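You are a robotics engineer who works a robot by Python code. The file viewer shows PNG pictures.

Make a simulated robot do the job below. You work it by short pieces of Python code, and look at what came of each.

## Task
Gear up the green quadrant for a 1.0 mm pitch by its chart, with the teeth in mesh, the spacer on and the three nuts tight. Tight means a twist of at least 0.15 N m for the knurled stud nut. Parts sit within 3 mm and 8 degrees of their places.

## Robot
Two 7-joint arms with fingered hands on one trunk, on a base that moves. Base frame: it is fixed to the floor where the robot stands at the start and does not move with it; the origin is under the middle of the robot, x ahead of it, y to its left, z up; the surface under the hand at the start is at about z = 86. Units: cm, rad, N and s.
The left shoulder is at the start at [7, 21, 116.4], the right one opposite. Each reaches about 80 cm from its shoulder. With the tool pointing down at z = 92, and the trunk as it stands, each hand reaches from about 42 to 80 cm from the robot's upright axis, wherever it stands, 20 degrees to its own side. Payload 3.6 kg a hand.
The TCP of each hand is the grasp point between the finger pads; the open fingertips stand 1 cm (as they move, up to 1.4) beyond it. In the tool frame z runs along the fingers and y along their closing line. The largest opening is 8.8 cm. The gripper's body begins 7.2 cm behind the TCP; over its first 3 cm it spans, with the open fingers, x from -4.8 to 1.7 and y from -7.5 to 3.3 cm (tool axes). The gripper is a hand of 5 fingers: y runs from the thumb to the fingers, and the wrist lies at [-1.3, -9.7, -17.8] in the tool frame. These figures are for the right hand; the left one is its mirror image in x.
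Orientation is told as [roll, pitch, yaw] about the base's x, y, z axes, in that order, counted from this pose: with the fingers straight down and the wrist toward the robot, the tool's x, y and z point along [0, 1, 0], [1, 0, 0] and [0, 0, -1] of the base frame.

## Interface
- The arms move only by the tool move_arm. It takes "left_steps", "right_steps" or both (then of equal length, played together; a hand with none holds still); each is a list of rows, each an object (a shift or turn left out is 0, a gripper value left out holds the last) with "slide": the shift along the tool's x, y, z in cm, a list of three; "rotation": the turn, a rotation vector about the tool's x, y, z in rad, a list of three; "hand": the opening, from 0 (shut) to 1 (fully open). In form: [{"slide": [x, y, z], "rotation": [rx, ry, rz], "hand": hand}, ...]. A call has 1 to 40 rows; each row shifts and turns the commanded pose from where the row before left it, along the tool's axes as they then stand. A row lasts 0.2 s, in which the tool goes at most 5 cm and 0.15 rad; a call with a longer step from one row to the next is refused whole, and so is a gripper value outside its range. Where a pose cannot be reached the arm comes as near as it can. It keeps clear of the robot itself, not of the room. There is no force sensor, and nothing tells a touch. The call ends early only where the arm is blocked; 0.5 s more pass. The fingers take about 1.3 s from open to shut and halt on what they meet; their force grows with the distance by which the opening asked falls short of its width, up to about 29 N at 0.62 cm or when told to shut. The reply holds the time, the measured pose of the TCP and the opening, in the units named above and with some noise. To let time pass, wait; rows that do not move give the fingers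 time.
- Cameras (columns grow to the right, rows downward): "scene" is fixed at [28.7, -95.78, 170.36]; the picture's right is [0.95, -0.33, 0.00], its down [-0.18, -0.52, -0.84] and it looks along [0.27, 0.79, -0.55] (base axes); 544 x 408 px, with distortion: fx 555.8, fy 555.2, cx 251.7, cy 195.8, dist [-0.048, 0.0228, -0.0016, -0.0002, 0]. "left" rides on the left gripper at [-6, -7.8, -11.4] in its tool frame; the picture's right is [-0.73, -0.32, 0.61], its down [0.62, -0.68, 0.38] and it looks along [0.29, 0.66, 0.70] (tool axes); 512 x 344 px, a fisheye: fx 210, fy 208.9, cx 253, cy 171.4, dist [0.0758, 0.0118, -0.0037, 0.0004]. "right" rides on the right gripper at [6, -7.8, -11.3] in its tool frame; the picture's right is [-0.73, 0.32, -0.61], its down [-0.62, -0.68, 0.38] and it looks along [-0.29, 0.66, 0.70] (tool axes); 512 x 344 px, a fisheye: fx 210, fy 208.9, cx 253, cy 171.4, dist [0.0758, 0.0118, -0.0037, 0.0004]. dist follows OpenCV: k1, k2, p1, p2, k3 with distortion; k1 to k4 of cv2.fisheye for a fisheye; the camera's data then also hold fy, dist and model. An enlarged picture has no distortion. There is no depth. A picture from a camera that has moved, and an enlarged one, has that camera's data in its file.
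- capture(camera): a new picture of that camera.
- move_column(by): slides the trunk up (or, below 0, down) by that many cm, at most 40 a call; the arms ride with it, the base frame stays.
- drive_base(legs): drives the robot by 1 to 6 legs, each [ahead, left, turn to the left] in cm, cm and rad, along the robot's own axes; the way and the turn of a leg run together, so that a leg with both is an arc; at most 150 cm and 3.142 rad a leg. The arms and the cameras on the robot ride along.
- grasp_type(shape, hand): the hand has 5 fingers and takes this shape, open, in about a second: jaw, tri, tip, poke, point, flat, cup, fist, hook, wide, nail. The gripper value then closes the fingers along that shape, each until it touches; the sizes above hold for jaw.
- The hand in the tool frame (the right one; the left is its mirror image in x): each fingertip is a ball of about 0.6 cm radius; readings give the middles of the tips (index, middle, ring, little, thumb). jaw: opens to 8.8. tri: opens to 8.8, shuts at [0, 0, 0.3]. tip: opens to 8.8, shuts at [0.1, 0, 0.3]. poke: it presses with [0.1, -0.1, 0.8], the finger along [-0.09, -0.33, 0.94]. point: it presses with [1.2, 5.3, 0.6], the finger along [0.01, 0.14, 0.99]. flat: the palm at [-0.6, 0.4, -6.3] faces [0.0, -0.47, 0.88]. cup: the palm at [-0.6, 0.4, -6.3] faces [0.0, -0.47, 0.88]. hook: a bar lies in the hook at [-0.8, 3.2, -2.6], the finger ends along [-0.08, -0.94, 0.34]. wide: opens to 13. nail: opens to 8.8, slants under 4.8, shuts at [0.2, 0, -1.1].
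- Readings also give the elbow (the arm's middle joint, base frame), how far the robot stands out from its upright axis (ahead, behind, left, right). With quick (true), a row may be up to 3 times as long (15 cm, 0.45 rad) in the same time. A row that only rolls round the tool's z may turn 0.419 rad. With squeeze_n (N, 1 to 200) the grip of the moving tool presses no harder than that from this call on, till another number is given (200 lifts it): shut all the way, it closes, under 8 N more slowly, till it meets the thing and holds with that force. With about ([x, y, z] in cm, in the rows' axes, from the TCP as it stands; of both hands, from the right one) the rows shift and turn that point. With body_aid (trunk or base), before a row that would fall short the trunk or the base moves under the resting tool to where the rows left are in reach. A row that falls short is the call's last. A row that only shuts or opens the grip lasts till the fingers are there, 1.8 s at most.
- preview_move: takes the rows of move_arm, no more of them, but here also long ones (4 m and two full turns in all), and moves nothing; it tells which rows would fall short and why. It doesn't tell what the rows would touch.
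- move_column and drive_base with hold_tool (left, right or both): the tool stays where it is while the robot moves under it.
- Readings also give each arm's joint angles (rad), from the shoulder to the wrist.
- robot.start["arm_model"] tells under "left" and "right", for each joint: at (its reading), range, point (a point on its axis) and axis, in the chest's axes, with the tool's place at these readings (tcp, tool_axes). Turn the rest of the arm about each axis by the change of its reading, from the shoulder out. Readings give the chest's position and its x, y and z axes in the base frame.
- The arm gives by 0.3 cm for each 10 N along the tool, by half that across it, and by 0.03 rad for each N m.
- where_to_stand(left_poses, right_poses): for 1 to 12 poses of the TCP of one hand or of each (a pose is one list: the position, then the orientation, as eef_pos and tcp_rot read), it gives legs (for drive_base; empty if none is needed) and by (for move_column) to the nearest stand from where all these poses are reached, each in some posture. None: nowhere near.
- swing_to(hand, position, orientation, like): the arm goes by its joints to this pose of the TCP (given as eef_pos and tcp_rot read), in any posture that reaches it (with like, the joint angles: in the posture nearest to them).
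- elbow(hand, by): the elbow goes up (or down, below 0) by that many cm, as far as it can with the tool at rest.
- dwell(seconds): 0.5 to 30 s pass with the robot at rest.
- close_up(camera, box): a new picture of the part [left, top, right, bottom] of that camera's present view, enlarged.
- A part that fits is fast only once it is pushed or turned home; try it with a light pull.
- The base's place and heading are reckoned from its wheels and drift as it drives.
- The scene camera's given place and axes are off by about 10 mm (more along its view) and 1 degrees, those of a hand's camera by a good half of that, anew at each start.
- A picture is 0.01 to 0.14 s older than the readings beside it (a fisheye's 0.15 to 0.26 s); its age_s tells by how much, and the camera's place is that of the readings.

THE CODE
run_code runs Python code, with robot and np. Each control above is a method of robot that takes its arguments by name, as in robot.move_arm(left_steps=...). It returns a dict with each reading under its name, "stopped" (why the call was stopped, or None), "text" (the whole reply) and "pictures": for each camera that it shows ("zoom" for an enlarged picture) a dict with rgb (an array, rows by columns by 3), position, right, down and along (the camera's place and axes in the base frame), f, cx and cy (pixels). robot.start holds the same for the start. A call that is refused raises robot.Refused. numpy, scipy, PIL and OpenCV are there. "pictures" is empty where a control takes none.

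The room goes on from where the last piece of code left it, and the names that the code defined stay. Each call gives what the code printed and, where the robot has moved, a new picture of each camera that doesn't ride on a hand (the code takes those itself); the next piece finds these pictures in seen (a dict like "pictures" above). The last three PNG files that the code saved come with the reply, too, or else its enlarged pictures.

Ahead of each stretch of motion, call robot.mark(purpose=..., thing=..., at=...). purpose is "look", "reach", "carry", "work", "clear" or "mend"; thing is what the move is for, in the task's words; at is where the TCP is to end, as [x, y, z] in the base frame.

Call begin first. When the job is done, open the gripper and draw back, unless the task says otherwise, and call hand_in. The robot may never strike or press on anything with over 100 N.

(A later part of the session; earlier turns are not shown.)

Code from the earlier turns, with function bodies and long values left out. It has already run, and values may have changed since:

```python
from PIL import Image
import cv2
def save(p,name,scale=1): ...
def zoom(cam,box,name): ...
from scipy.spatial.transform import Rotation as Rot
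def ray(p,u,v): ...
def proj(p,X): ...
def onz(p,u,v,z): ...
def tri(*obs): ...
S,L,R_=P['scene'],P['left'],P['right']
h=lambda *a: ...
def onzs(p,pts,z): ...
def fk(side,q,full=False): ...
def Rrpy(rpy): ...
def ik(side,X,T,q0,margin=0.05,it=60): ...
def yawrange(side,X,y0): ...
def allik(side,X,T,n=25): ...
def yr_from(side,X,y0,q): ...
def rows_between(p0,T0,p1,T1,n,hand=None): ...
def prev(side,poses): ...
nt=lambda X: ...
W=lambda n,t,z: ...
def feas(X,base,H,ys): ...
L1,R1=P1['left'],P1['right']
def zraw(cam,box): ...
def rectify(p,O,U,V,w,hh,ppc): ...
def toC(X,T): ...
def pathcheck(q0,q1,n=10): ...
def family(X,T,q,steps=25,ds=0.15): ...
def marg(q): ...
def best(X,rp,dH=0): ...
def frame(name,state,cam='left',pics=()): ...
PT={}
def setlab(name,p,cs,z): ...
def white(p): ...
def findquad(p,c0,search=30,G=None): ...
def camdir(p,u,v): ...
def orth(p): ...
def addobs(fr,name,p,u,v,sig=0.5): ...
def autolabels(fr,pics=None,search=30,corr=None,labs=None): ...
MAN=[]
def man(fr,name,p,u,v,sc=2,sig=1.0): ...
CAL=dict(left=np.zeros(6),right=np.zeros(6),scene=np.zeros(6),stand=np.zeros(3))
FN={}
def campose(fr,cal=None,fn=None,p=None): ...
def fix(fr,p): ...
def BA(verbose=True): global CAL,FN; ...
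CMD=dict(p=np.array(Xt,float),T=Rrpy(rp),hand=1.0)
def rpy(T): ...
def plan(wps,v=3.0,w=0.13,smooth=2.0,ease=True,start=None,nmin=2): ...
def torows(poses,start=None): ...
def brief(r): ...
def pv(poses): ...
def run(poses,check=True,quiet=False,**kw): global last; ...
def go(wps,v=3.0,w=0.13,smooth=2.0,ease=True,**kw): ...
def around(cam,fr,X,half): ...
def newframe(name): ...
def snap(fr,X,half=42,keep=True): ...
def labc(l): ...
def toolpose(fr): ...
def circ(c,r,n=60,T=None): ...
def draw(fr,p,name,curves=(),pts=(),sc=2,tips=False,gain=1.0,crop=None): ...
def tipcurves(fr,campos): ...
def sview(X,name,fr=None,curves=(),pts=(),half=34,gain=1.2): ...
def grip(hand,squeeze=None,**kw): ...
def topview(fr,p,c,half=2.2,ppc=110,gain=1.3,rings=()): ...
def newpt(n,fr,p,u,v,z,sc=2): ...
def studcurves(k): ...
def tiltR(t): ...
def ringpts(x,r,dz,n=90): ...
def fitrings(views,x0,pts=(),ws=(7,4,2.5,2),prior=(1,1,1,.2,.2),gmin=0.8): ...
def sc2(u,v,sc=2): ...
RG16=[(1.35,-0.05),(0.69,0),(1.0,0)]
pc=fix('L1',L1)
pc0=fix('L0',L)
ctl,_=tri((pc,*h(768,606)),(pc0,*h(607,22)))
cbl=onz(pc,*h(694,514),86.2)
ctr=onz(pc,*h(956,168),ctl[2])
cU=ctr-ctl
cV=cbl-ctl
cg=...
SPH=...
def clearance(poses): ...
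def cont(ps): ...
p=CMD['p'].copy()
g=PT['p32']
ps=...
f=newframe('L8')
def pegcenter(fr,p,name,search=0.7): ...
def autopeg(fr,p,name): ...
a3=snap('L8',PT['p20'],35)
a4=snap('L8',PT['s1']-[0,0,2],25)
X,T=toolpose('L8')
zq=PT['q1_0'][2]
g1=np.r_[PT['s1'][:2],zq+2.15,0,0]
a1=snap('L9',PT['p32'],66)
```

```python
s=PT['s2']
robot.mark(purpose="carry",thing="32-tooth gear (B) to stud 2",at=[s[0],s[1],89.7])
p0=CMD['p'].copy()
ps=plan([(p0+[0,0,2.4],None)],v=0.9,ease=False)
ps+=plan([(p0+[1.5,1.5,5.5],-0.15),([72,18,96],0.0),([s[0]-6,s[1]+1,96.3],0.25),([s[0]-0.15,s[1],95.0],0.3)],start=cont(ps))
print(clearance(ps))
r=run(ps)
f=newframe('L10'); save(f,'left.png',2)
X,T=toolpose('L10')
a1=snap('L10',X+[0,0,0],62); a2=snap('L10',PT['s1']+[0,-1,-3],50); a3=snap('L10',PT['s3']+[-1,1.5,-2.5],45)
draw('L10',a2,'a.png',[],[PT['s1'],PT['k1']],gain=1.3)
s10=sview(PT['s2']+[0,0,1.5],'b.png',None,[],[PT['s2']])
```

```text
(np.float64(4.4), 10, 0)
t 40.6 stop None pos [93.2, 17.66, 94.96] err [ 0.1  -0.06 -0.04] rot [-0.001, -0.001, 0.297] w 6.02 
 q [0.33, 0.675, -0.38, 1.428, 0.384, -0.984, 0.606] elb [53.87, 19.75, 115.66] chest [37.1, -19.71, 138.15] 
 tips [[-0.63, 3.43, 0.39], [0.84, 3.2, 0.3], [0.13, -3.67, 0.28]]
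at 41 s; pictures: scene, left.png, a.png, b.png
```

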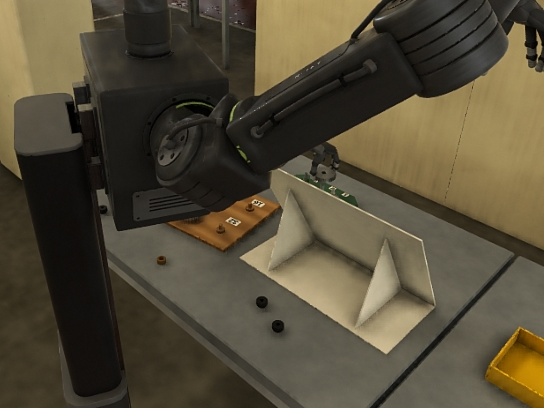

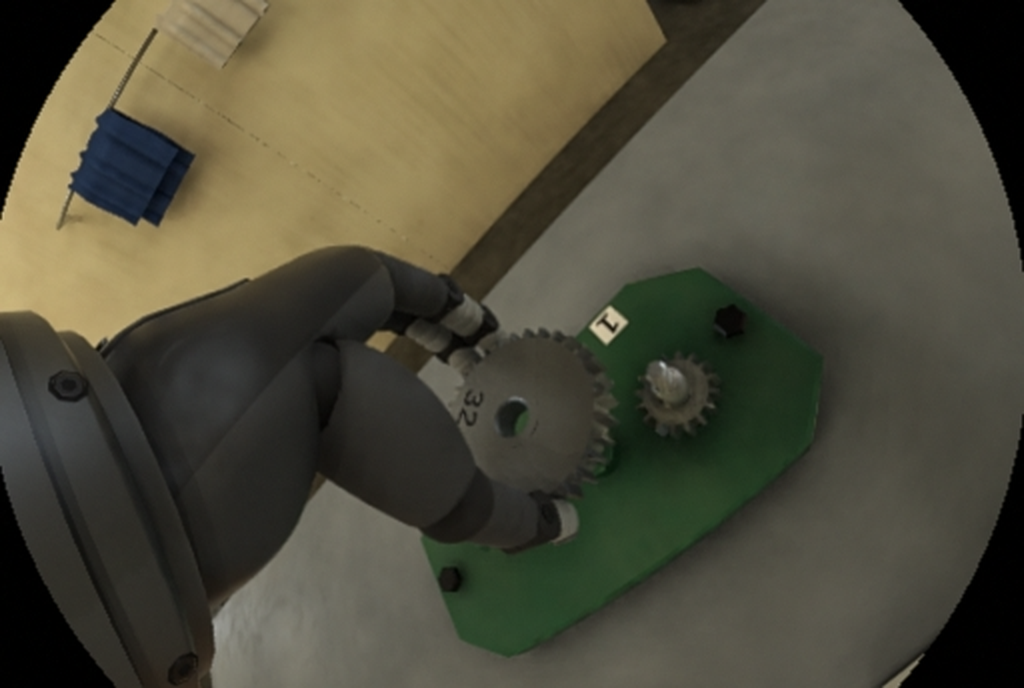

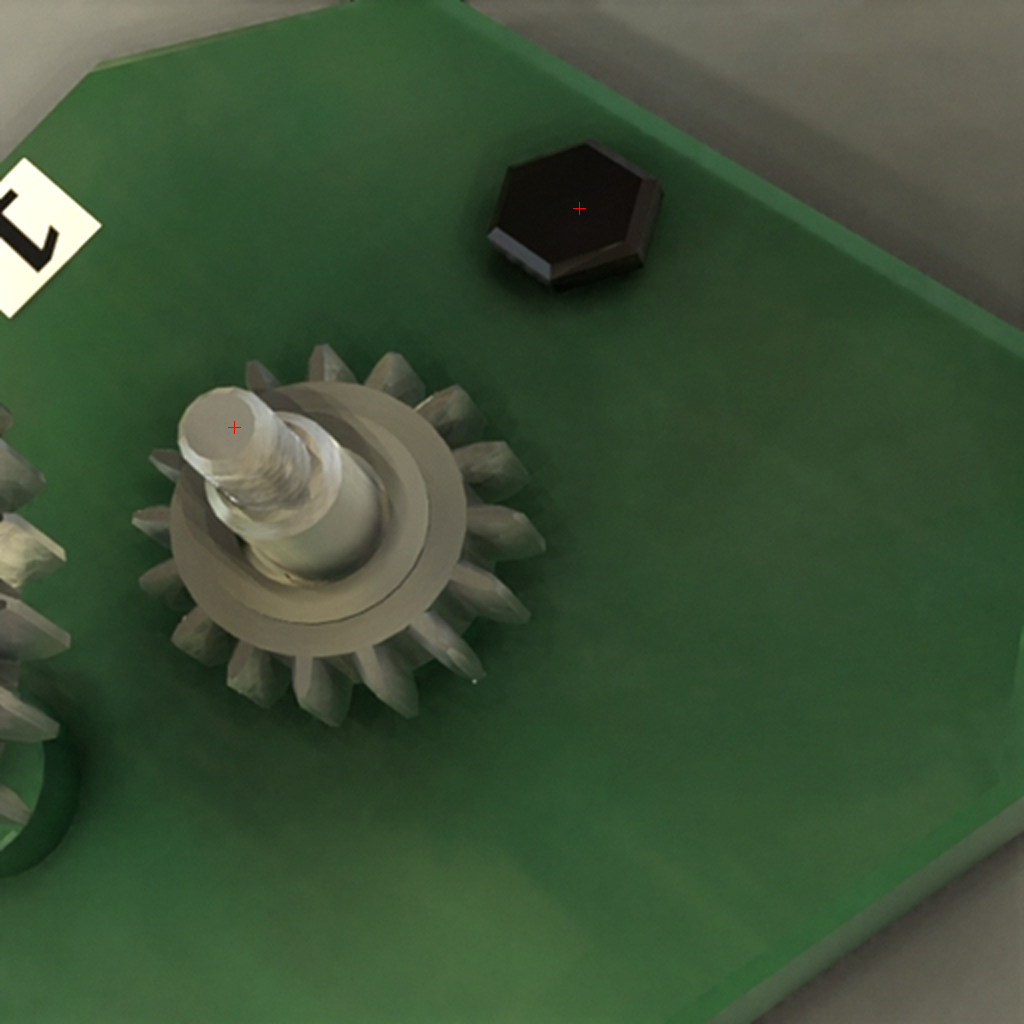

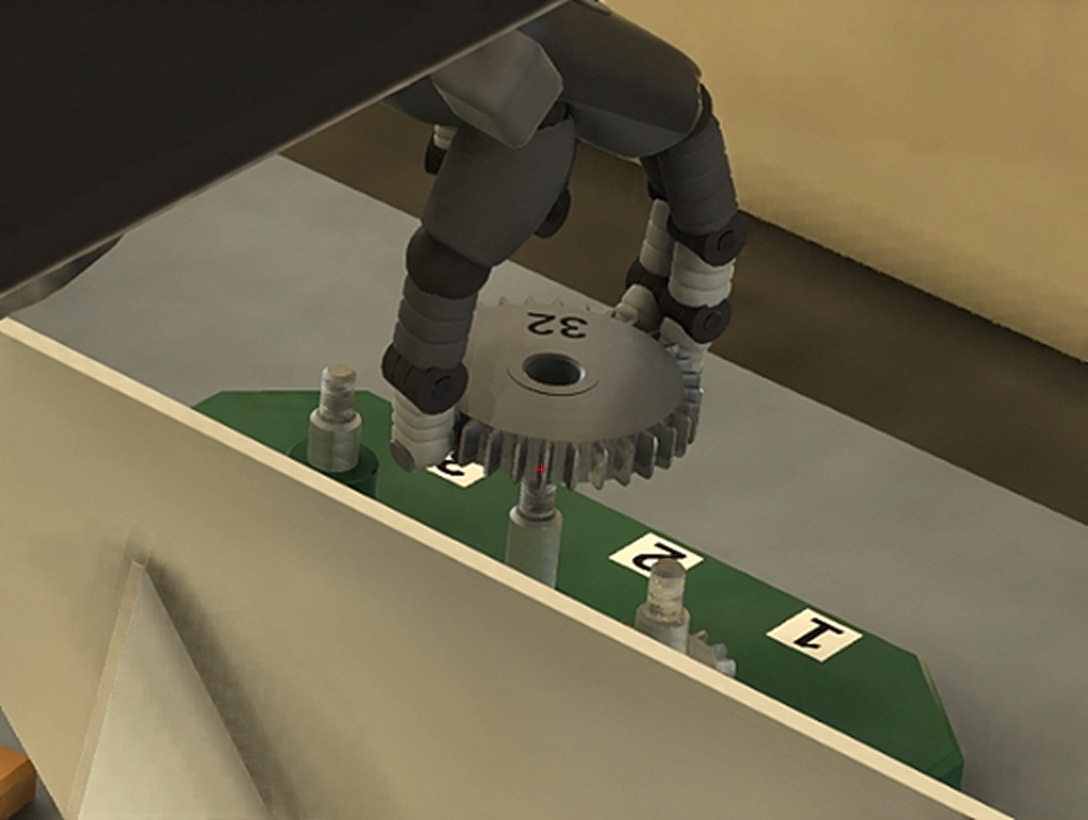

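```python
a4=snap('L10',labc('q1'),35)
print(autolabels('L10',pics=[a4],search=25,corr=lambda p:fix('L10',p),labs=['q1']))
man('L10','s1',a2,222,426);man('L10','k1',a2,569,203)
BA(False);print(FN['L10'],CAL['left']);zq=PT['q1_0'][2]
def RG(N): return [((N/2-1.25)*0.2,-0.05),(0.69,0),(1.0,0)]
X0,e=tri((fix('L10',f),*sc2(513,417)),(fix('S',s10),*sc2(553,370)));print(X0,e)
xg=fitrings([('L10',a1,RG(32))],np.r_[X0,0,0],pts=[('S',s10,*sc2(553,370),0,0.4)],ws=(6,4,2.5,2))
xa=fitrings([('L10',a2,RG16[:1]+RG16[2:])],np.r_[PT['s1'][:2],zq+2.15,0,0],ws=(6,4,2.5,2),prior=(.03,.03,1,.02,.02));print(xa[2]-zq)
print('offset',xg[:3]-PT['s2'],'tcp',toolpose('L10')[0],CMD['p'])
def topv(fr,p,c,ang,half=1.6,ppc=130,gain=1.5):
    # x axis of picture along ang ; horizontal centre line is the line of centres
    u=np.array([np.cos(ang),np.sin(ang),0]);v=np.array([np.sin(ang),-np.cos(ang),0])
    im=rectify(fix(fr,p),np.array(c)-u*half-v*half,u,v,2*half,2*half,ppc); im=np.clip(im*float(gain),0,255).astype(np.uint8).copy()
    m=int(half*ppc); im[m,::4]=(255,0,0); im[::4,m]=(255,0,0); return im
d=PT['s1']-PT['s2'];ang=np.arctan2(d[1],d[0]);u=np.array([np.cos(ang),np.sin(ang),0])
Image.fromarray(np.hstack([topv('L10',a1,xg[:3]+u*3.2-[0,0,.05],ang),topv('L10',a2,xa[:3]-u*1.6-[0,0,.05],ang)])).save('a.png')
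draw('L10',a1,'b.png',[ringpts(xg,r_,dz,50) for r_,dz in RG(32)],gain=1.3,sc=1)
```

```text
{'q1': 4}
[-0.013 -0.058 -0.071 -0.     0.001 -0.001] [-0.105  0.033  0.57  -0.007 -0.004  0.006]
[93.09 17.31 95.37] [0.02, 0.02]
fit [93.252 17.485 95.085  0.044 -0.   ] inl 125 / 180
fit [94.106 13.08  90.012  0.027 -0.048] inl 85 / 126
2.0997000002415547
offset [ 0.018 -0.262  2.604] tcp [93.187 17.602 94.889] [93.099 17.719 95.   ]
at 41 s; pictures: a.png, b.png
```

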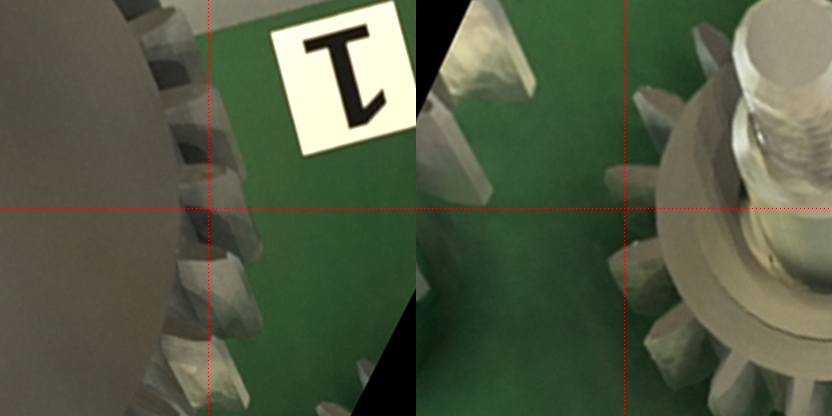

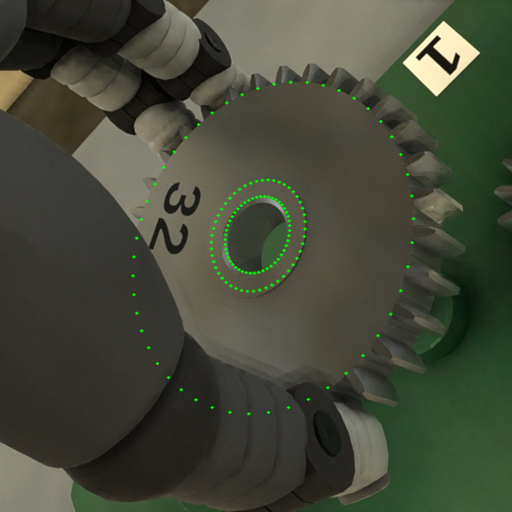

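```python
def RG(N): return [((N/2-1.25)*0.2,-0.05),(0.69,0),(1.03,-0.02)]
for vs in ([('L10',a1,RG(32)[:2])],[('L10',a1,RG(32)[:2]),('S',s10,RG(32)[:2])]):
    x2=fitrings(vs,xg,ws=(3,2,1.5),prior=(1,1,1,.2,.2))
    print('offset',x2[:3]-PT['s2'])
im1=draw('S',s10,None,[ringpts(x2,r_,dz,50) for r_,dz in RG(32)[:2]],[PT['s2'],[*PT['s2'][:2],x2[2]]],sc=5,gain=1.3,crop=(1000,680,1850,1330))
Image.fromarray(im1).save('a.png')
draw('L10',a1,'b.png',[ringpts(x2,r_,dz,70) for r_,dz in RG(32)[:2]]+studcurves('s2')[3:],gain=1.4,sc=2,crop=(250,100,1024,850))
```

```text
fit [93.177 17.422 95.249  0.041  0.025] inl 106 / 121
offset [-0.057 -0.325  2.768]
fit [93.136 17.381 95.325  0.039  0.032] inl 202 / 232
offset [-0.098 -0.366  2.843]
at 41 s; pictures: a.png, b.png
```

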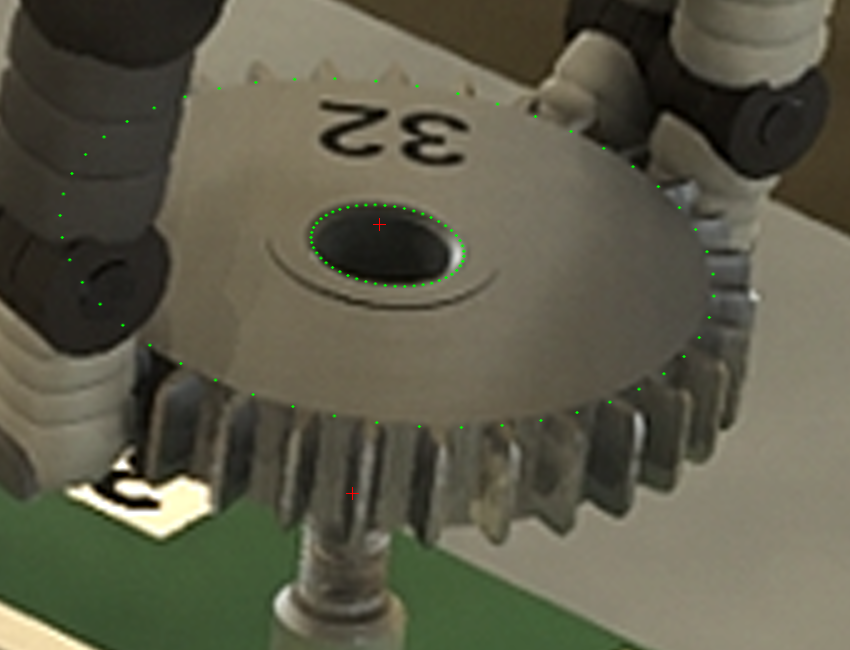

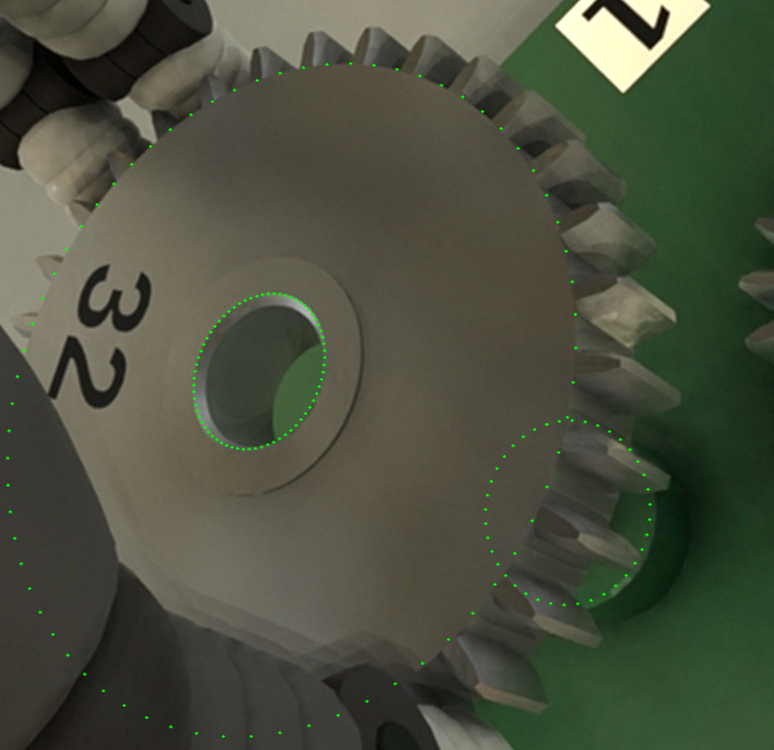

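```python
def polar(fr,p,x,N,ang,sign,span=1.6,ppc=130,gain=1.6):
    # rows: arc along pitch circle (up = +left of line of centres), cols: radius
    R=tiltR(x[3:5]); rp_=N*0.1; s=np.linspace(span,-span,int(2*span*ppc)); rr=np.linspace(rp_-0.6,rp_+0.6,int(1.2*ppc))
    if sign<0: rr=rr[::-1]
    A=(ang if sign>0 else ang+np.pi)+sign*s/rp_
    Q=np.stack([np.cos(A)[:,None]*rr,np.sin(A)[:,None]*rr,np.full((len(s),len(rr)),-0.06)],-1).reshape(-1,3)@R.T+x[:3]
    q=proj(fix(fr,p),Q).astype(np.float32).reshape(len(s),len(rr),2)
    im=np.clip(cv2.remap(p['rgb'],q[...,0],q[...,1],cv2.INTER_CUBIC)*float(gain),0,255).astype(np.uint8); im[len(s)//2,::4]=(255,0,0); return im
xa[3:]=0
Image.fromarray(np.hstack([polar('L10',a1,x2,32,ang,1),polar('L10',a2,xa,16,ang,-1)])).resize((624,832),Image.LANCZOS).save('a.png')
```

```text
at 41 s; pictures: a.png
```

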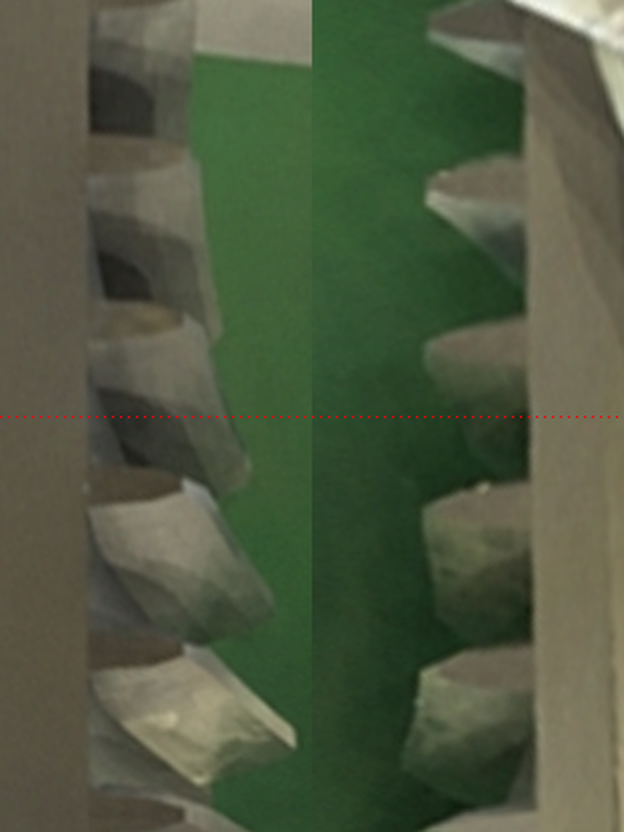

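```python
def aligned(x,target_xy,dyaw=0.0,tiltgain=1.0):
    """commanded pose that puts the held part (fit x at present CMD) level over target at the same height"""
    dR=Rot.from_rotvec([0,0,dyaw]).as_matrix()@tiltR(np.array(x[3:5])*tiltgain).T
    c=np.array(x[:3]); c2=np.array([target_xy[0],target_xy[1],c[2]])
    return c2+dR@(CMD['p']-c),dR@CMD['T']
pa,Ta=aligned(x2,PT['s2'],0.073);print(pa,rpy(Ta))
dz=(zq+2.1)-x2[2]
ps=plan([(pa+[0,0,-0.9],Ta)],v=0.5,w=0.05,ease=False)
ps+=plan([(pa+[0,0,dz+1.4],Ta)],v=0.55,ease=False,start=cont(ps))
ps+=plan([(pa+[0,0,dz-0.03],Ta)],v=0.32,ease=False,start=cont(ps))
r=run(ps)
f=newframe('L11')
a1=snap('L11',PT['s2']+[0.3,-1.5,-2.3],66); a2=snap('L11',PT['s1']+[0,-1,-3],55)
gb=np.r_[PT['s2'][:2],zq+2.1,0,0]
draw('L11',a1,'a.png',[ringpts(gb,r_,dz,60) for r_,dz in RG(32)[:1]],[PT['s1'],PT['s2']],gain=1.3)
draw('L11',a2,'b.png',[],[PT['s1'],PT['k1']],gain=1.3,sc=1)
```

```text
[93.184 18.069 94.986] [-0.047 -0.019  0.373]
t 43.3 stop None pos [93.25, 18.0, 89.68] err [ 0.07 -0.07  0.04] rot [-0.047, -0.018, 0.372] w 6.02 
 q [0.316, 0.592, -0.37, 1.248, 0.314, -0.819, 0.654] elb [54.35, 17.5, 114.27] chest [37.15, -19.71, 138.15] 
 tips [[-0.66, 3.27, 0.37], [0.78, 3.16, 0.32], [0.02, -3.67, 0.27]]
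at 43 s; pictures: scene, a.png, b.png
```

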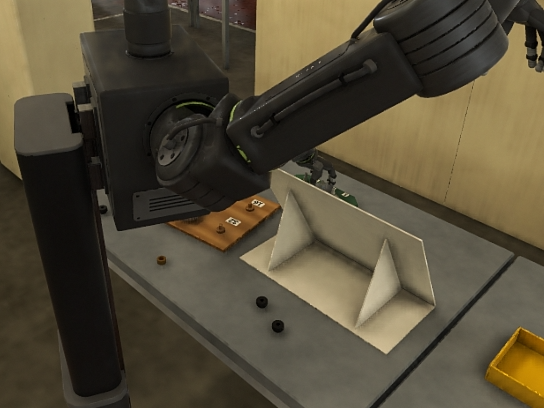

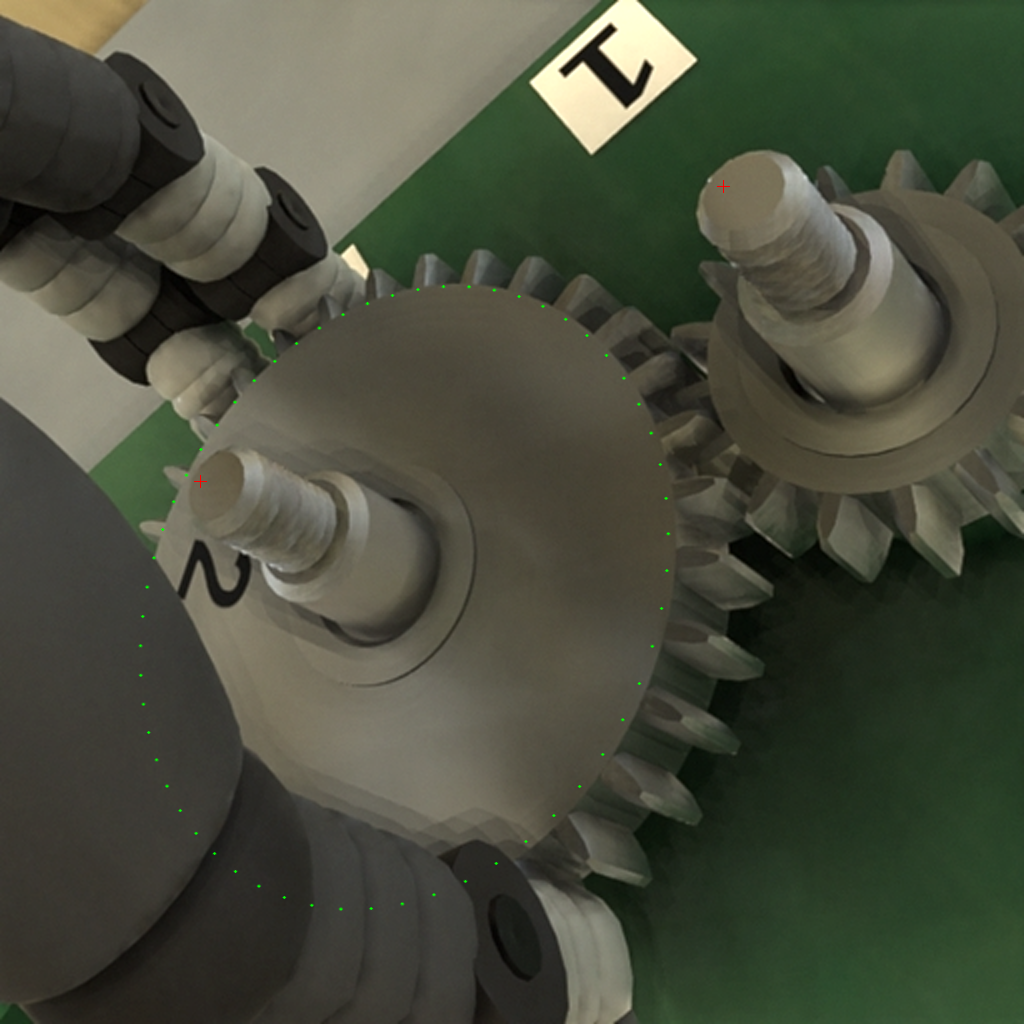

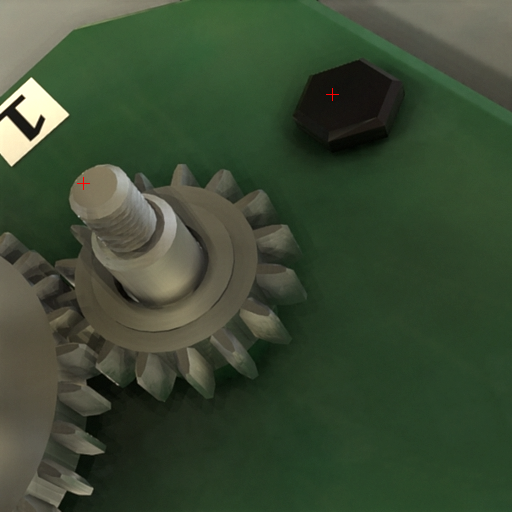

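```python
print(autolabels('L11',pics=[a1,a2],search=25,corr=lambda p:fix('L11',p),labs=['q1']))
man('L11','s1',a1,746,189);man('L11','s2',a1,217,488);man('L11','k1',a2,343,97,sc=1)
BA(False);print(FN['L11'],CAL['left']);zq=PT['q1_0'][2]
xb=fitrings([('L11',a1,RG(32)[:1])],np.r_[PT['s2'][:2],zq+2.2,0,0],ws=(8,5,2.5,2),prior=(.01,.01,1,.05,.05));print(xb[2]-zq,xb[:2]-PT['s2'][:2])
xa=fitrings([('L11',a2,RG16[:1])],np.r_[PT['s1'][:2],zq+2.15,0,0],ws=(6,4,2.5,2),prior=(.01,.01,1,.01,.01));print(xa[2]-zq)
print([ (k,PT[k]) for k in ('s1','s2','s3','p24','p36')],zq)
```

```text
{'q1': 6}
[ 0.039  0.102  0.064  0.001 -0.001  0.001] [-0.107 -0.019  0.573 -0.007 -0.004  0.007]
fit [93.249 17.724 90.203  0.001 -0.007] inl 62 / 64
2.279216218542743 [0.003 0.024]
fit [94.185 13.03  90.025 -0.002 -0.   ] inl 77 / 84
2.1006448953888963
[('s1', array([94.157, 12.981, 92.499])), ('s2', array([93.246, 17.699, 92.5  ])), ('s3', array([90.658, 23.092, 92.501])), ('p24', array([60.131, 36.748, 89.062])), ('p36', array([55.855, 20.589, 89.062]))] 87.92393410844227
at 43 s; pictures: none, as the robot has not moved
```

```python
p=CMD['p'].copy(); g=PT['p24']
run([(p-[0,0,0.22],CMD['T'],0.0)],check=False,quiet=True)
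robot.mark(purpose="clear",thing="32-tooth gear (B)",at=[p[0],p[1],95])
grip(0.92,quiet=True)
ps=plan([([p[0],p[1],95.5],None,0.92),([86,22,97],0.35,0.88),([g[0]+4,g[1]-2,95.5],0.3,0.82),([g[0],g[1],92.5],0.3,0.82)],smooth=2.0)
print(clearance(ps),len(ps))
robot.mark(purpose="reach",thing="24-tooth gear (C)",at=[g[0],g[1],88.7])
r=run(ps)
f=newframe('L12'); save(f,'left.png',2)
a1=snap('L12',PT['p24'],62); a2=snap('L12',labc('b20'),45); a3=snap('L12',PT['p36'],45); a4=snap('L12',PT['s2']-[0,0,2],25); a5=snap('L12',labc('b16'),30);a6=snap('L12',labc('b32'),35)
print(autolabels('L12',search=25,corr=lambda p:fix('L12',p),labs=['b32','b36','b24','b20','b16']))
autopeg('L12',a1,'p24');autopeg('L12',a3,'p36')
BA(False);print(FN['L12'],CAL['left'])
X,T=toolpose('L12');print('true tcp',X,'cmd',CMD['p'],'peg',PT['p24'])
xg=fitrings([('L12',a1,RG(24)[:2])],np.r_[PT['p24'],0,0],ws=(6,4,2.5,2),prior=(1,1,1,.01,.01))
zq=PT['q1_0'][2]
draw('L12',a4,'b.png',[circ([*PT['s2'][:2],zq+2.05],2.95),circ([*PT['s1'][:2],zq+2.05],1.35)],[PT['s1'],PT['s2']],gain=1.5,sc=1)
```

```text
(np.float64(10.0), 6, 0) 17
t 49.5 stop None pos [59.95, 36.84, 92.51] err [-0.18  0.09  0.01] rot [0.003, -0.003, 0.3] w 7.23 
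 q [-1.065, 0.848, 0.541, 1.684, 1.11, -0.37, -0.01] elb [28.04, 25.19, 126.62] chest [36.86, -19.51, 138.12] 
 tips [[-0.68, 4.21, 0.46], [0.69, 4.17, 0.36], [-0.02, -4.16, 0.33]]
{'b24': 4, 'b20': 2, 'b36': 2, 'b16': 8, 'b32': 4}
p24 offset [-0.03  0.02  0.  ] score 0.76
p36 offset [0.32 0.62 0.  ] score 0.06
[ 0.001 -0.062  0.115 -0.001 -0.001 -0.001] [-0.11   0.     0.508 -0.006 -0.003  0.007]
true tcp [59.951 36.778 92.625] cmd [60.131 36.748 92.5  ] peg [60.116 36.757 89.066]
fit [60.123 36.744 89.046  0.001 -0.003] inl 162 / 173
at 49 s; pictures: scene, left.png, b.png
```

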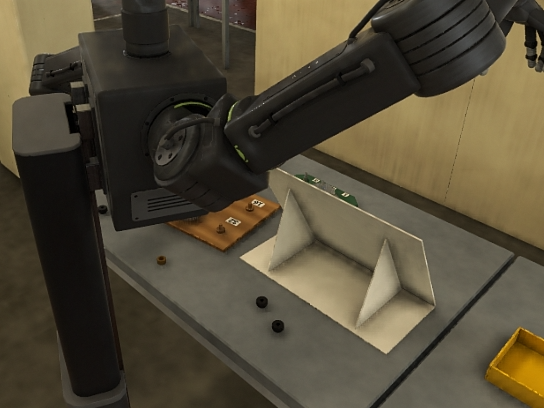

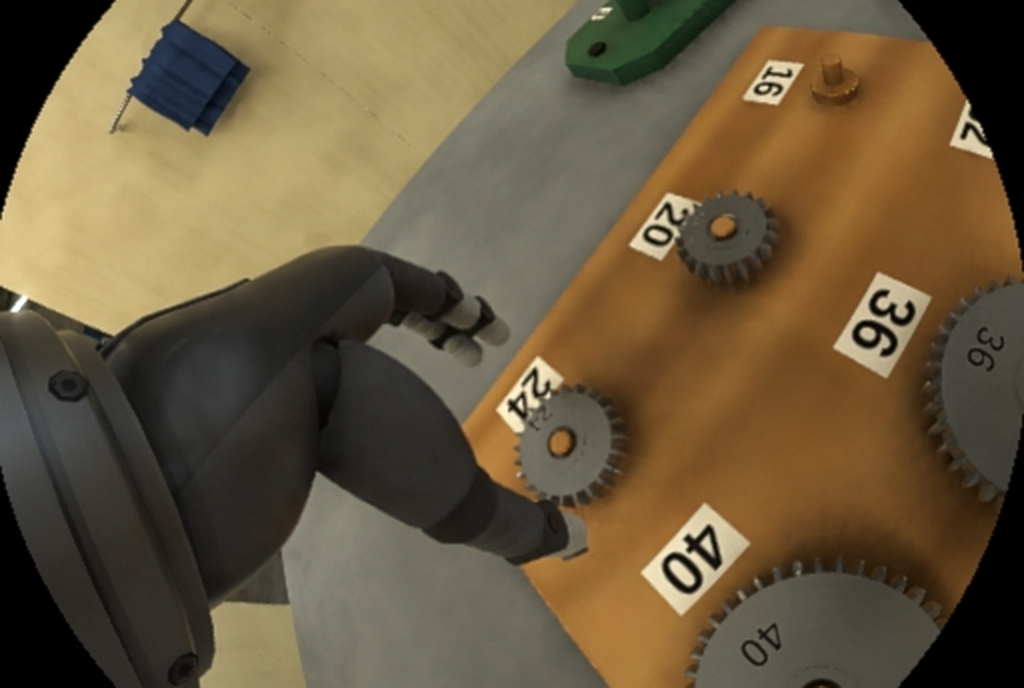

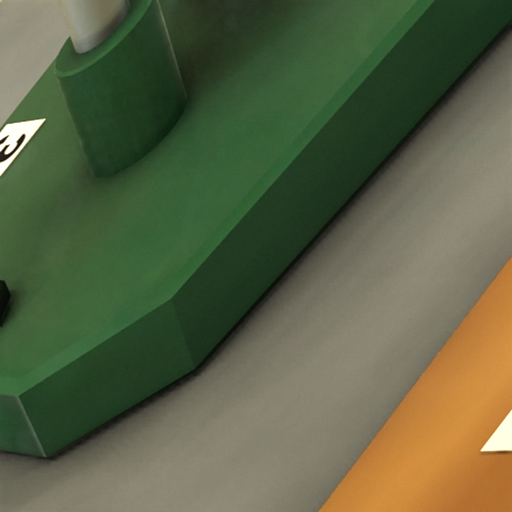

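```python
r=go([([60.16,36.69,88.78],None)],v=1.6)
r=grip(0.0,20)
newframe('L13'); a1=snap('L13',PT['p24'],60)
draw('L13',a1,'a.png',[],[PT['p24']],sc=1)
if 4.0<r['left_gripper_width']<5.4:
    s=PT['s2']
    robot.mark(purpose="carry",thing="24-tooth gear (C) to stud 2",at=[s[0],s[1],91])
    p0=CMD['p'].copy()
    ps=plan([(p0+[0,0,2.4],None)],v=0.9,ease=False)
    ps+=plan([(p0+[2.5,-1.5,5.5],0.3),([s[0]-8,s[1]+4,96.3],0.2),([s[0]-0.1,s[1]+0.1,95.0],0.1)],start=cont(ps))
    print(clearance(ps))
    r=run(ps)
    f=newframe('L14')
    X,T=toolpose('L14')
    a1=snap('L14',X+[0,0,0],62); a2=snap('L14',PT['s1']+[0,-1,-3],50); a4=snap('L14',labc('q1'),35)
    draw('L14',a2,'b.png',[],[PT['s1'],PT['k1']],gain=1.3,sc=1)
    s14=sview(PT['s2']+[0,0,1.5],'c.png',None,[],[PT['s2']])
```

```text
t 50.8 stop None pos [60.04, 36.61, 88.84] err [-0.12 -0.08  0.06] rot [0.001, -0.001, 0.3] w 7.23 
 q [-0.927, 0.817, 0.421, 1.564, 1.15, -0.34, -0.127] elb [29.29, 24.48, 123.96] chest [36.92, -19.63, 138.21] 
 tips [[-0.68, 4.21, 0.46], [0.69, 4.17, 0.36], [-0.02, -4.16, 0.33]]
t 52.6 stop None pos [60.17, 36.74, 88.83] err [0.01 0.05 0.05] rot [0.001, -0.001, 0.3] w 4.28 
 q [-0.923, 0.817, 0.421, 1.566, 1.147, -0.342, -0.124] elb [29.1, 24.54, 123.96] chest [36.93, -19.64, 138.2] 
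 tips [[-0.7, 2.52, 0.36], [0.76, 2.68, 0.3], [-0.05, -3.02, 0.37]]
(np.float64(9.2), 13, 0)
t 56.8 stop None pos [93.02, 17.84, 95.05] err [-0.1   0.05  0.05] rot [-0.006, -0.003, 0.105] w 3.55 
 q [0.288, 0.602, -0.202, 1.401, 0.51, -0.963, 0.208] elb [53.72, 18.05, 114.23] chest [37.12, -19.56, 137.98] 
 tips [[-0.7, 2.29, 0.27], [0.76, 2.47, 0.25], [-0.05, -2.81, 0.3]]
at 57 s; pictures: scene, a.png, b.png, c.png
```

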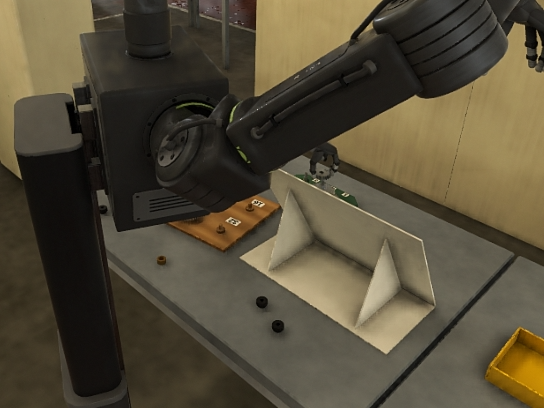

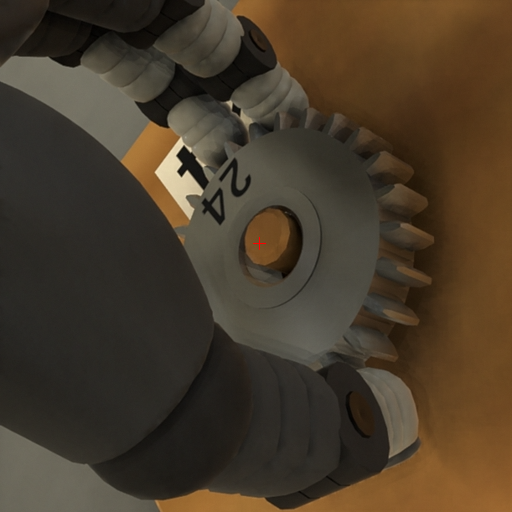

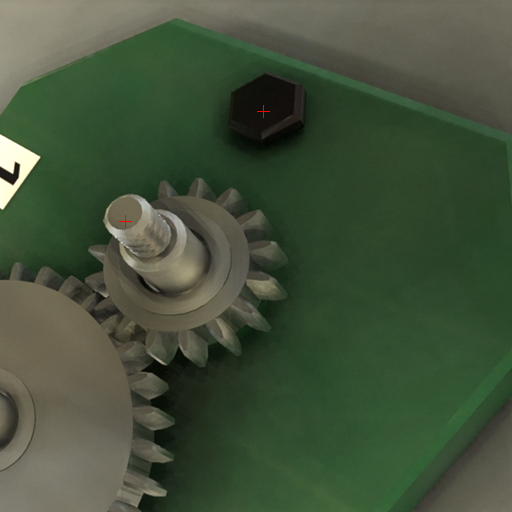

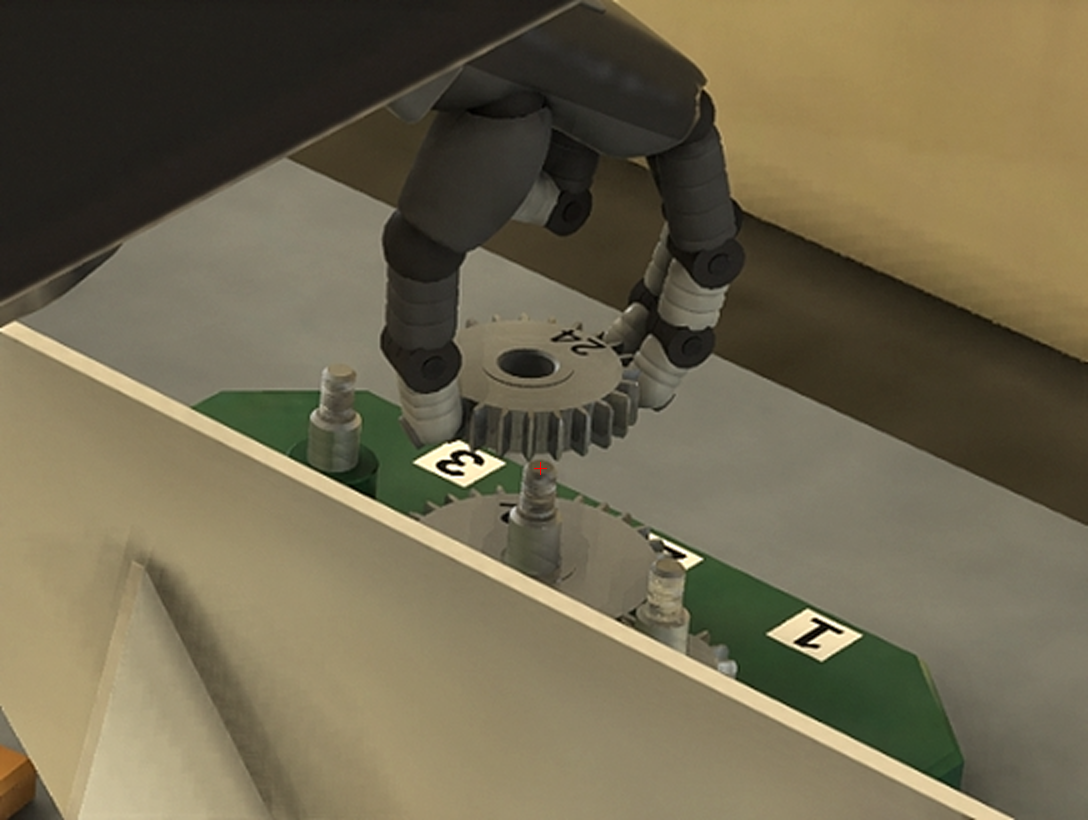

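```python
print(autolabels('L14',pics=[a4],search=25,corr=lambda p:fix('L14',p),labs=['q1']))
man('L14','s1',a2,125,211,sc=1);man('L14','k1',a2,264,103,sc=1)
BA(False);print(FN['L14'],CAL['left']);zq=PT['q1_0'][2]
X,T=toolpose('L14')
X0=onz(fix('S',s14),*sc2(528,363),X[2]+0.2);print(X0)
x2=fitrings([('L14',a1,RG(24)[:2]),('S',s14,RG(24)[:2])],np.r_[X0,0,0],ws=(16,10,6,4,2.5,2))
print('offset',x2[:3]-PT['s2'],'tcp',X,CMD['p'])
xb=fitrings([('L14',a2,RG(32)[:1]),('S',s14,RG(32)[:1])],np.r_[PT['s2'][:2],zq+2.1,0,0],ws=(4,2.5,2),prior=(.01,.01,1,.01,.01));print(xb[2]-zq)
draw('L14',a1,'a.png',[ringpts(x2,r_,dz,70) for r_,dz in RG(24)[:2]]+studcurves('s2')[:2],gain=1.3,sc=2)
draw('S',s14,'b.png',[ringpts(x2,r_,dz,50) for r_,dz in RG(24)[:2]],[PT['s2'],[*PT['s2'][:2],x2[2]]],sc=5,gain=1.3,crop=(950,680,1800,1330));
```

```text
{'q1': 4}
[-0.096  0.074 -0.066  0.     0.     0.   ] [-0.1    0.014  0.517 -0.006 -0.003  0.007]
[92.844 17.999 95.184]
fit [92.895 18.151 95.09  -0.032 -0.005] inl 226 / 290
offset [-0.34   0.472  2.585] tcp [92.924 17.914 94.984] [93.123 17.787 95.   ]
fit [93.232 17.676 90.067  0.004 -0.002] inl 86 / 97
2.141076523779091
at 57 s; pictures: a.png, b.png
```

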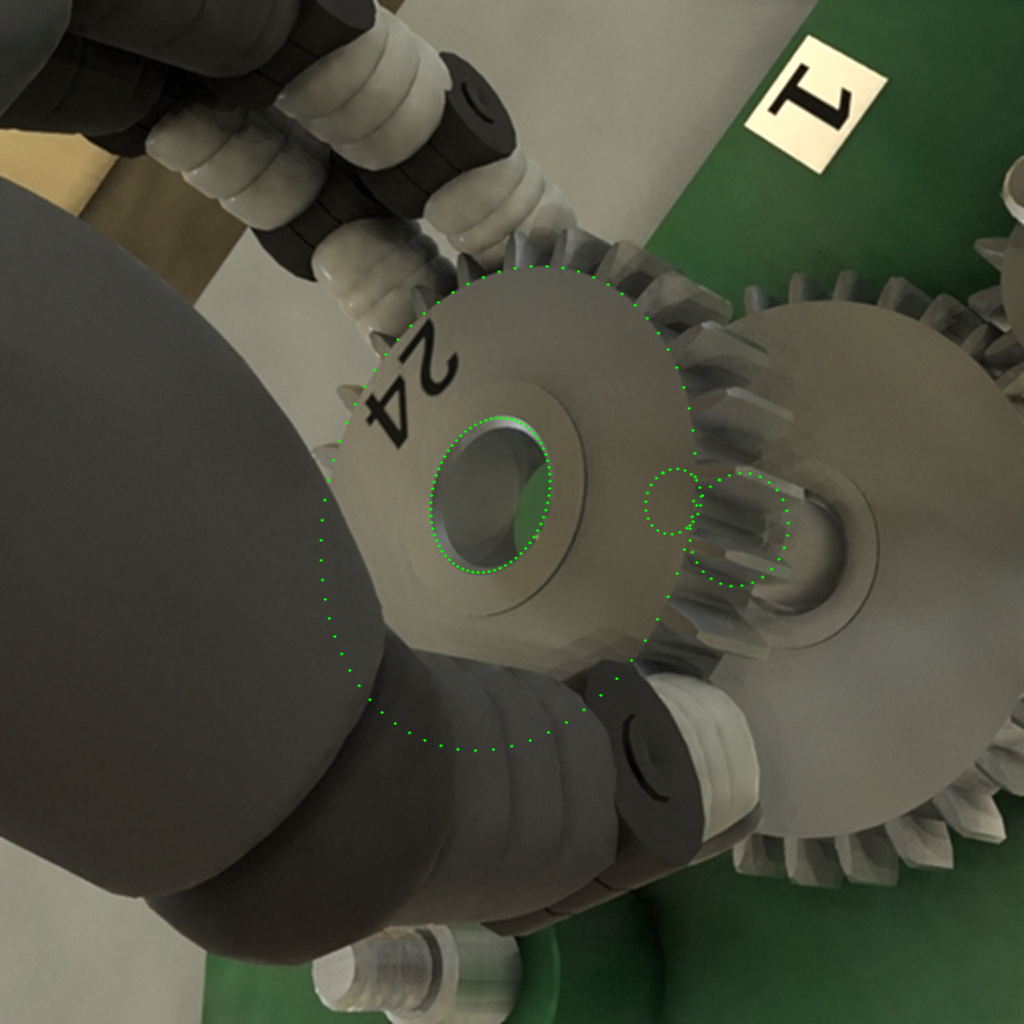

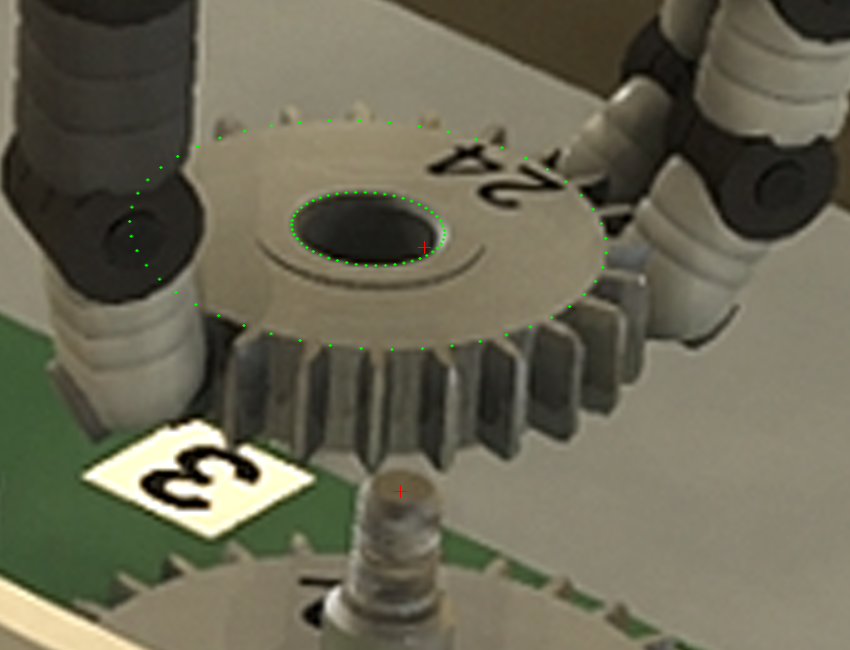

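```python
pa,Ta=aligned(x2,PT['s2'],0.0);print(pa,rpy(Ta))
dz=(zq+3.33)-x2[2]
ps=plan([(pa+[0,0,-0.8],Ta)],v=0.45,w=0.05,ease=False)
ps+=plan([(pa+[0,0,dz-0.13],Ta)],v=0.45,ease=False,start=cont(ps))
r=run(ps)
f=newframe('L15')
a1=snap('L15',PT['s2']+[0.3,-1.5,-1.3],66); a4=snap('L15',labc('q1'),35)
print(autolabels('L15',pics=[a4],search=25,corr=lambda p:fix('L15',p),labs=['q1']))
BA(False);print(FN['L15'],CAL['left']);zq=PT['q1_0'][2]
xc=fitrings([('L15',a1,RG(24)[:1])],np.r_[PT['s2'][:2],zq+3.4,0,0],ws=(8,5,2.5,2),prior=(.01,.01,1,.05,.05));print(xc[2]-zq,xc[:2]-PT['s2'][:2])
draw('L15',a1,'a.png',[ringpts(xc,r_,dz,60) for r_,dz in RG(24)[:1]],[PT['s1'],PT['s2']],gain=1.3);
```

```text
[93.462 17.319 94.987] [0.032 0.001 0.1  ]
t 59.3 stop None pos [93.4, 17.18, 91.23] err [-0.06 -0.14  0.21] rot [0.034, 0.002, 0.104] w 3.54 
 q [0.316, 0.543, -0.248, 1.265, 0.436, -0.866, 0.195] elb [54.47, 16.68, 113.27] chest [37.0, -19.59, 138.03] 
 tips [[-0.7, 2.29, 0.27], [0.76, 2.47, 0.25], [-0.08, -2.83, 0.27]]
{'q1': 4}
[ 0.003  0.048 -0.032  0.     0.    -0.   ] [-0.094  0.023  0.528 -0.006 -0.003  0.007]
fit [93.289 17.671 91.301  0.001 -0.008] inl 60 / 62
3.384490027989443 [ 0.055 -0.003]
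at 59 s; pictures: scene, a.png
```

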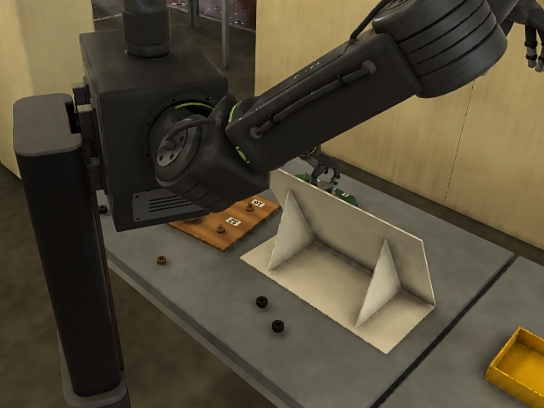

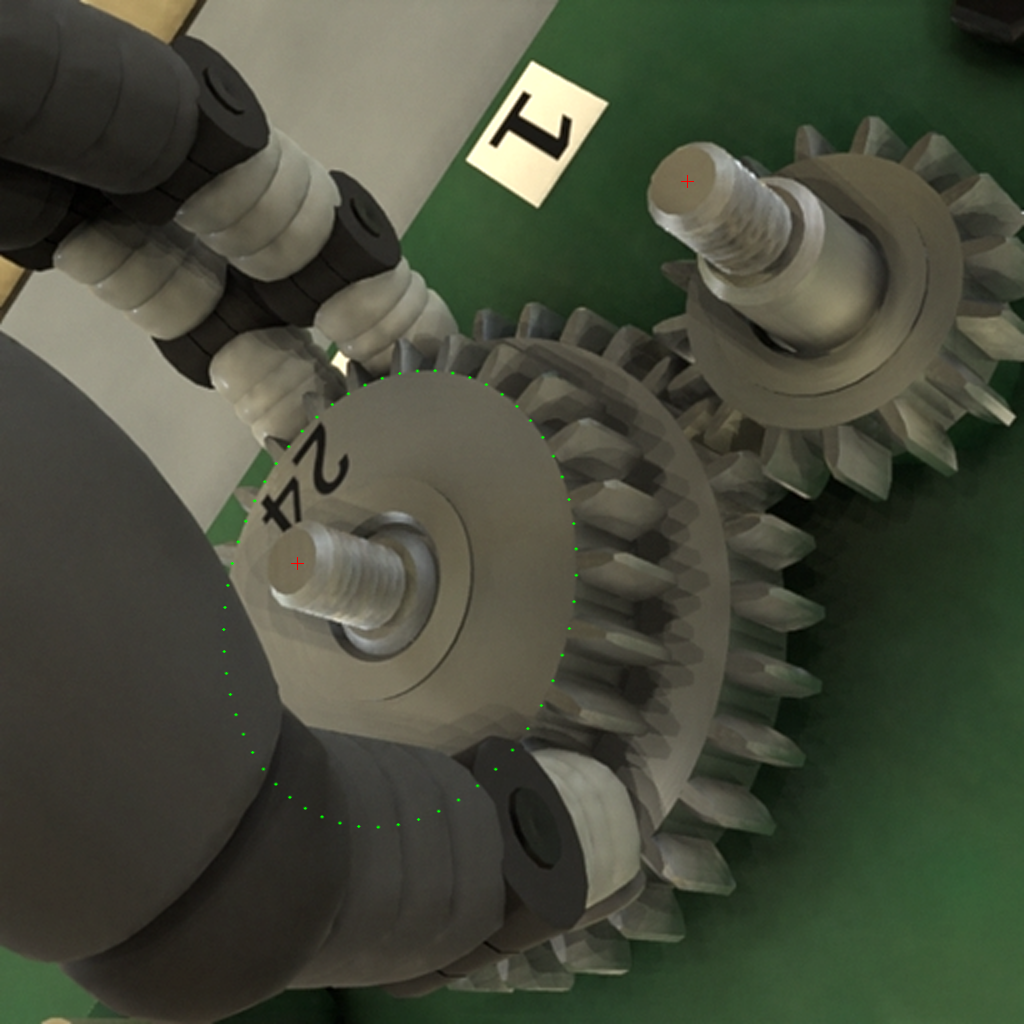

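```python
man('L15','s1',a1,684,180);man('L15','s2',a1,293,563)
p=CMD['p'].copy(); g=PT['p36']
robot.mark(purpose="clear",thing="24-tooth gear (C)",at=[p[0],p[1],95])
grip(0.72,quiet=True)
ps=plan([([p[0],p[1],95.6],None,0.76),([85,20,96.8],0.1,0.9),([g[0]+6,g[1]+0.5,95],-0.05,1.0),([g[0],g[1],92.3],-0.1,1.0)],smooth=2.0)
print(clearance(ps),len(ps))
robot.mark(purpose="reach",thing="36-tooth gear (D)",at=[g[0],g[1],88.7])
r=run(ps)
f=newframe('L16'); save(f,'left.png',2)
a1=snap('L16',PT['p36'],66); a2=snap('L16',labc('b32'),40); a5=snap('L16',labc('b16'),30)
print(autolabels('L16',search=25,corr=lambda p:fix('L16',p),labs=['b32','b36','b16']))
autopeg('L16',a1,'p36')
BA(False);print(FN['L16'],CAL['left'])
X,T=toolpose('L16');print('true tcp',X,'cmd',CMD['p'],'peg',PT['p36'])
xg=fitrings([('L16',a1,RG(36)[:2])],np.r_[PT['p36'],0,0],ws=(6,4,2.5,2),prior=(1,1,1,.01,.01))
```

```text
(np.float64(6.7), 6, 0) 16
t 64.6 stop None pos [55.72, 20.78, 92.38] err [-0.09  0.17  0.08] rot [0.001, 0.002, -0.096] w 8.62 
 q [-1.15, 0.545, 0.473, 2.077, 1.007, -0.476, -0.394] elb [21.53, 18.31, 125.4] chest [36.93, -19.63, 138.1] 
 tips [[-0.82, 4.89, 0.27], [0.7, 4.91, 0.31], [-0.03, -5.0, 0.12]]
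{'b36': 2, 'b32': 4, 'b16': 4}
p36 offset [-0.3   0.02  0.  ] score 0.79
[ 0.221  0.004  0.073 -0.001 -0.     0.001] [-0.121 -0.004  0.522 -0.006 -0.003  0.006]
true tcp [55.941 20.784 92.453] cmd [55.813 20.612 92.3  ] peg [55.803 20.651 89.028]
fit [55.79  20.649 89.057 -0.     0.001] inl 127 / 145
at 65 s; pictures: scene, left.png
```

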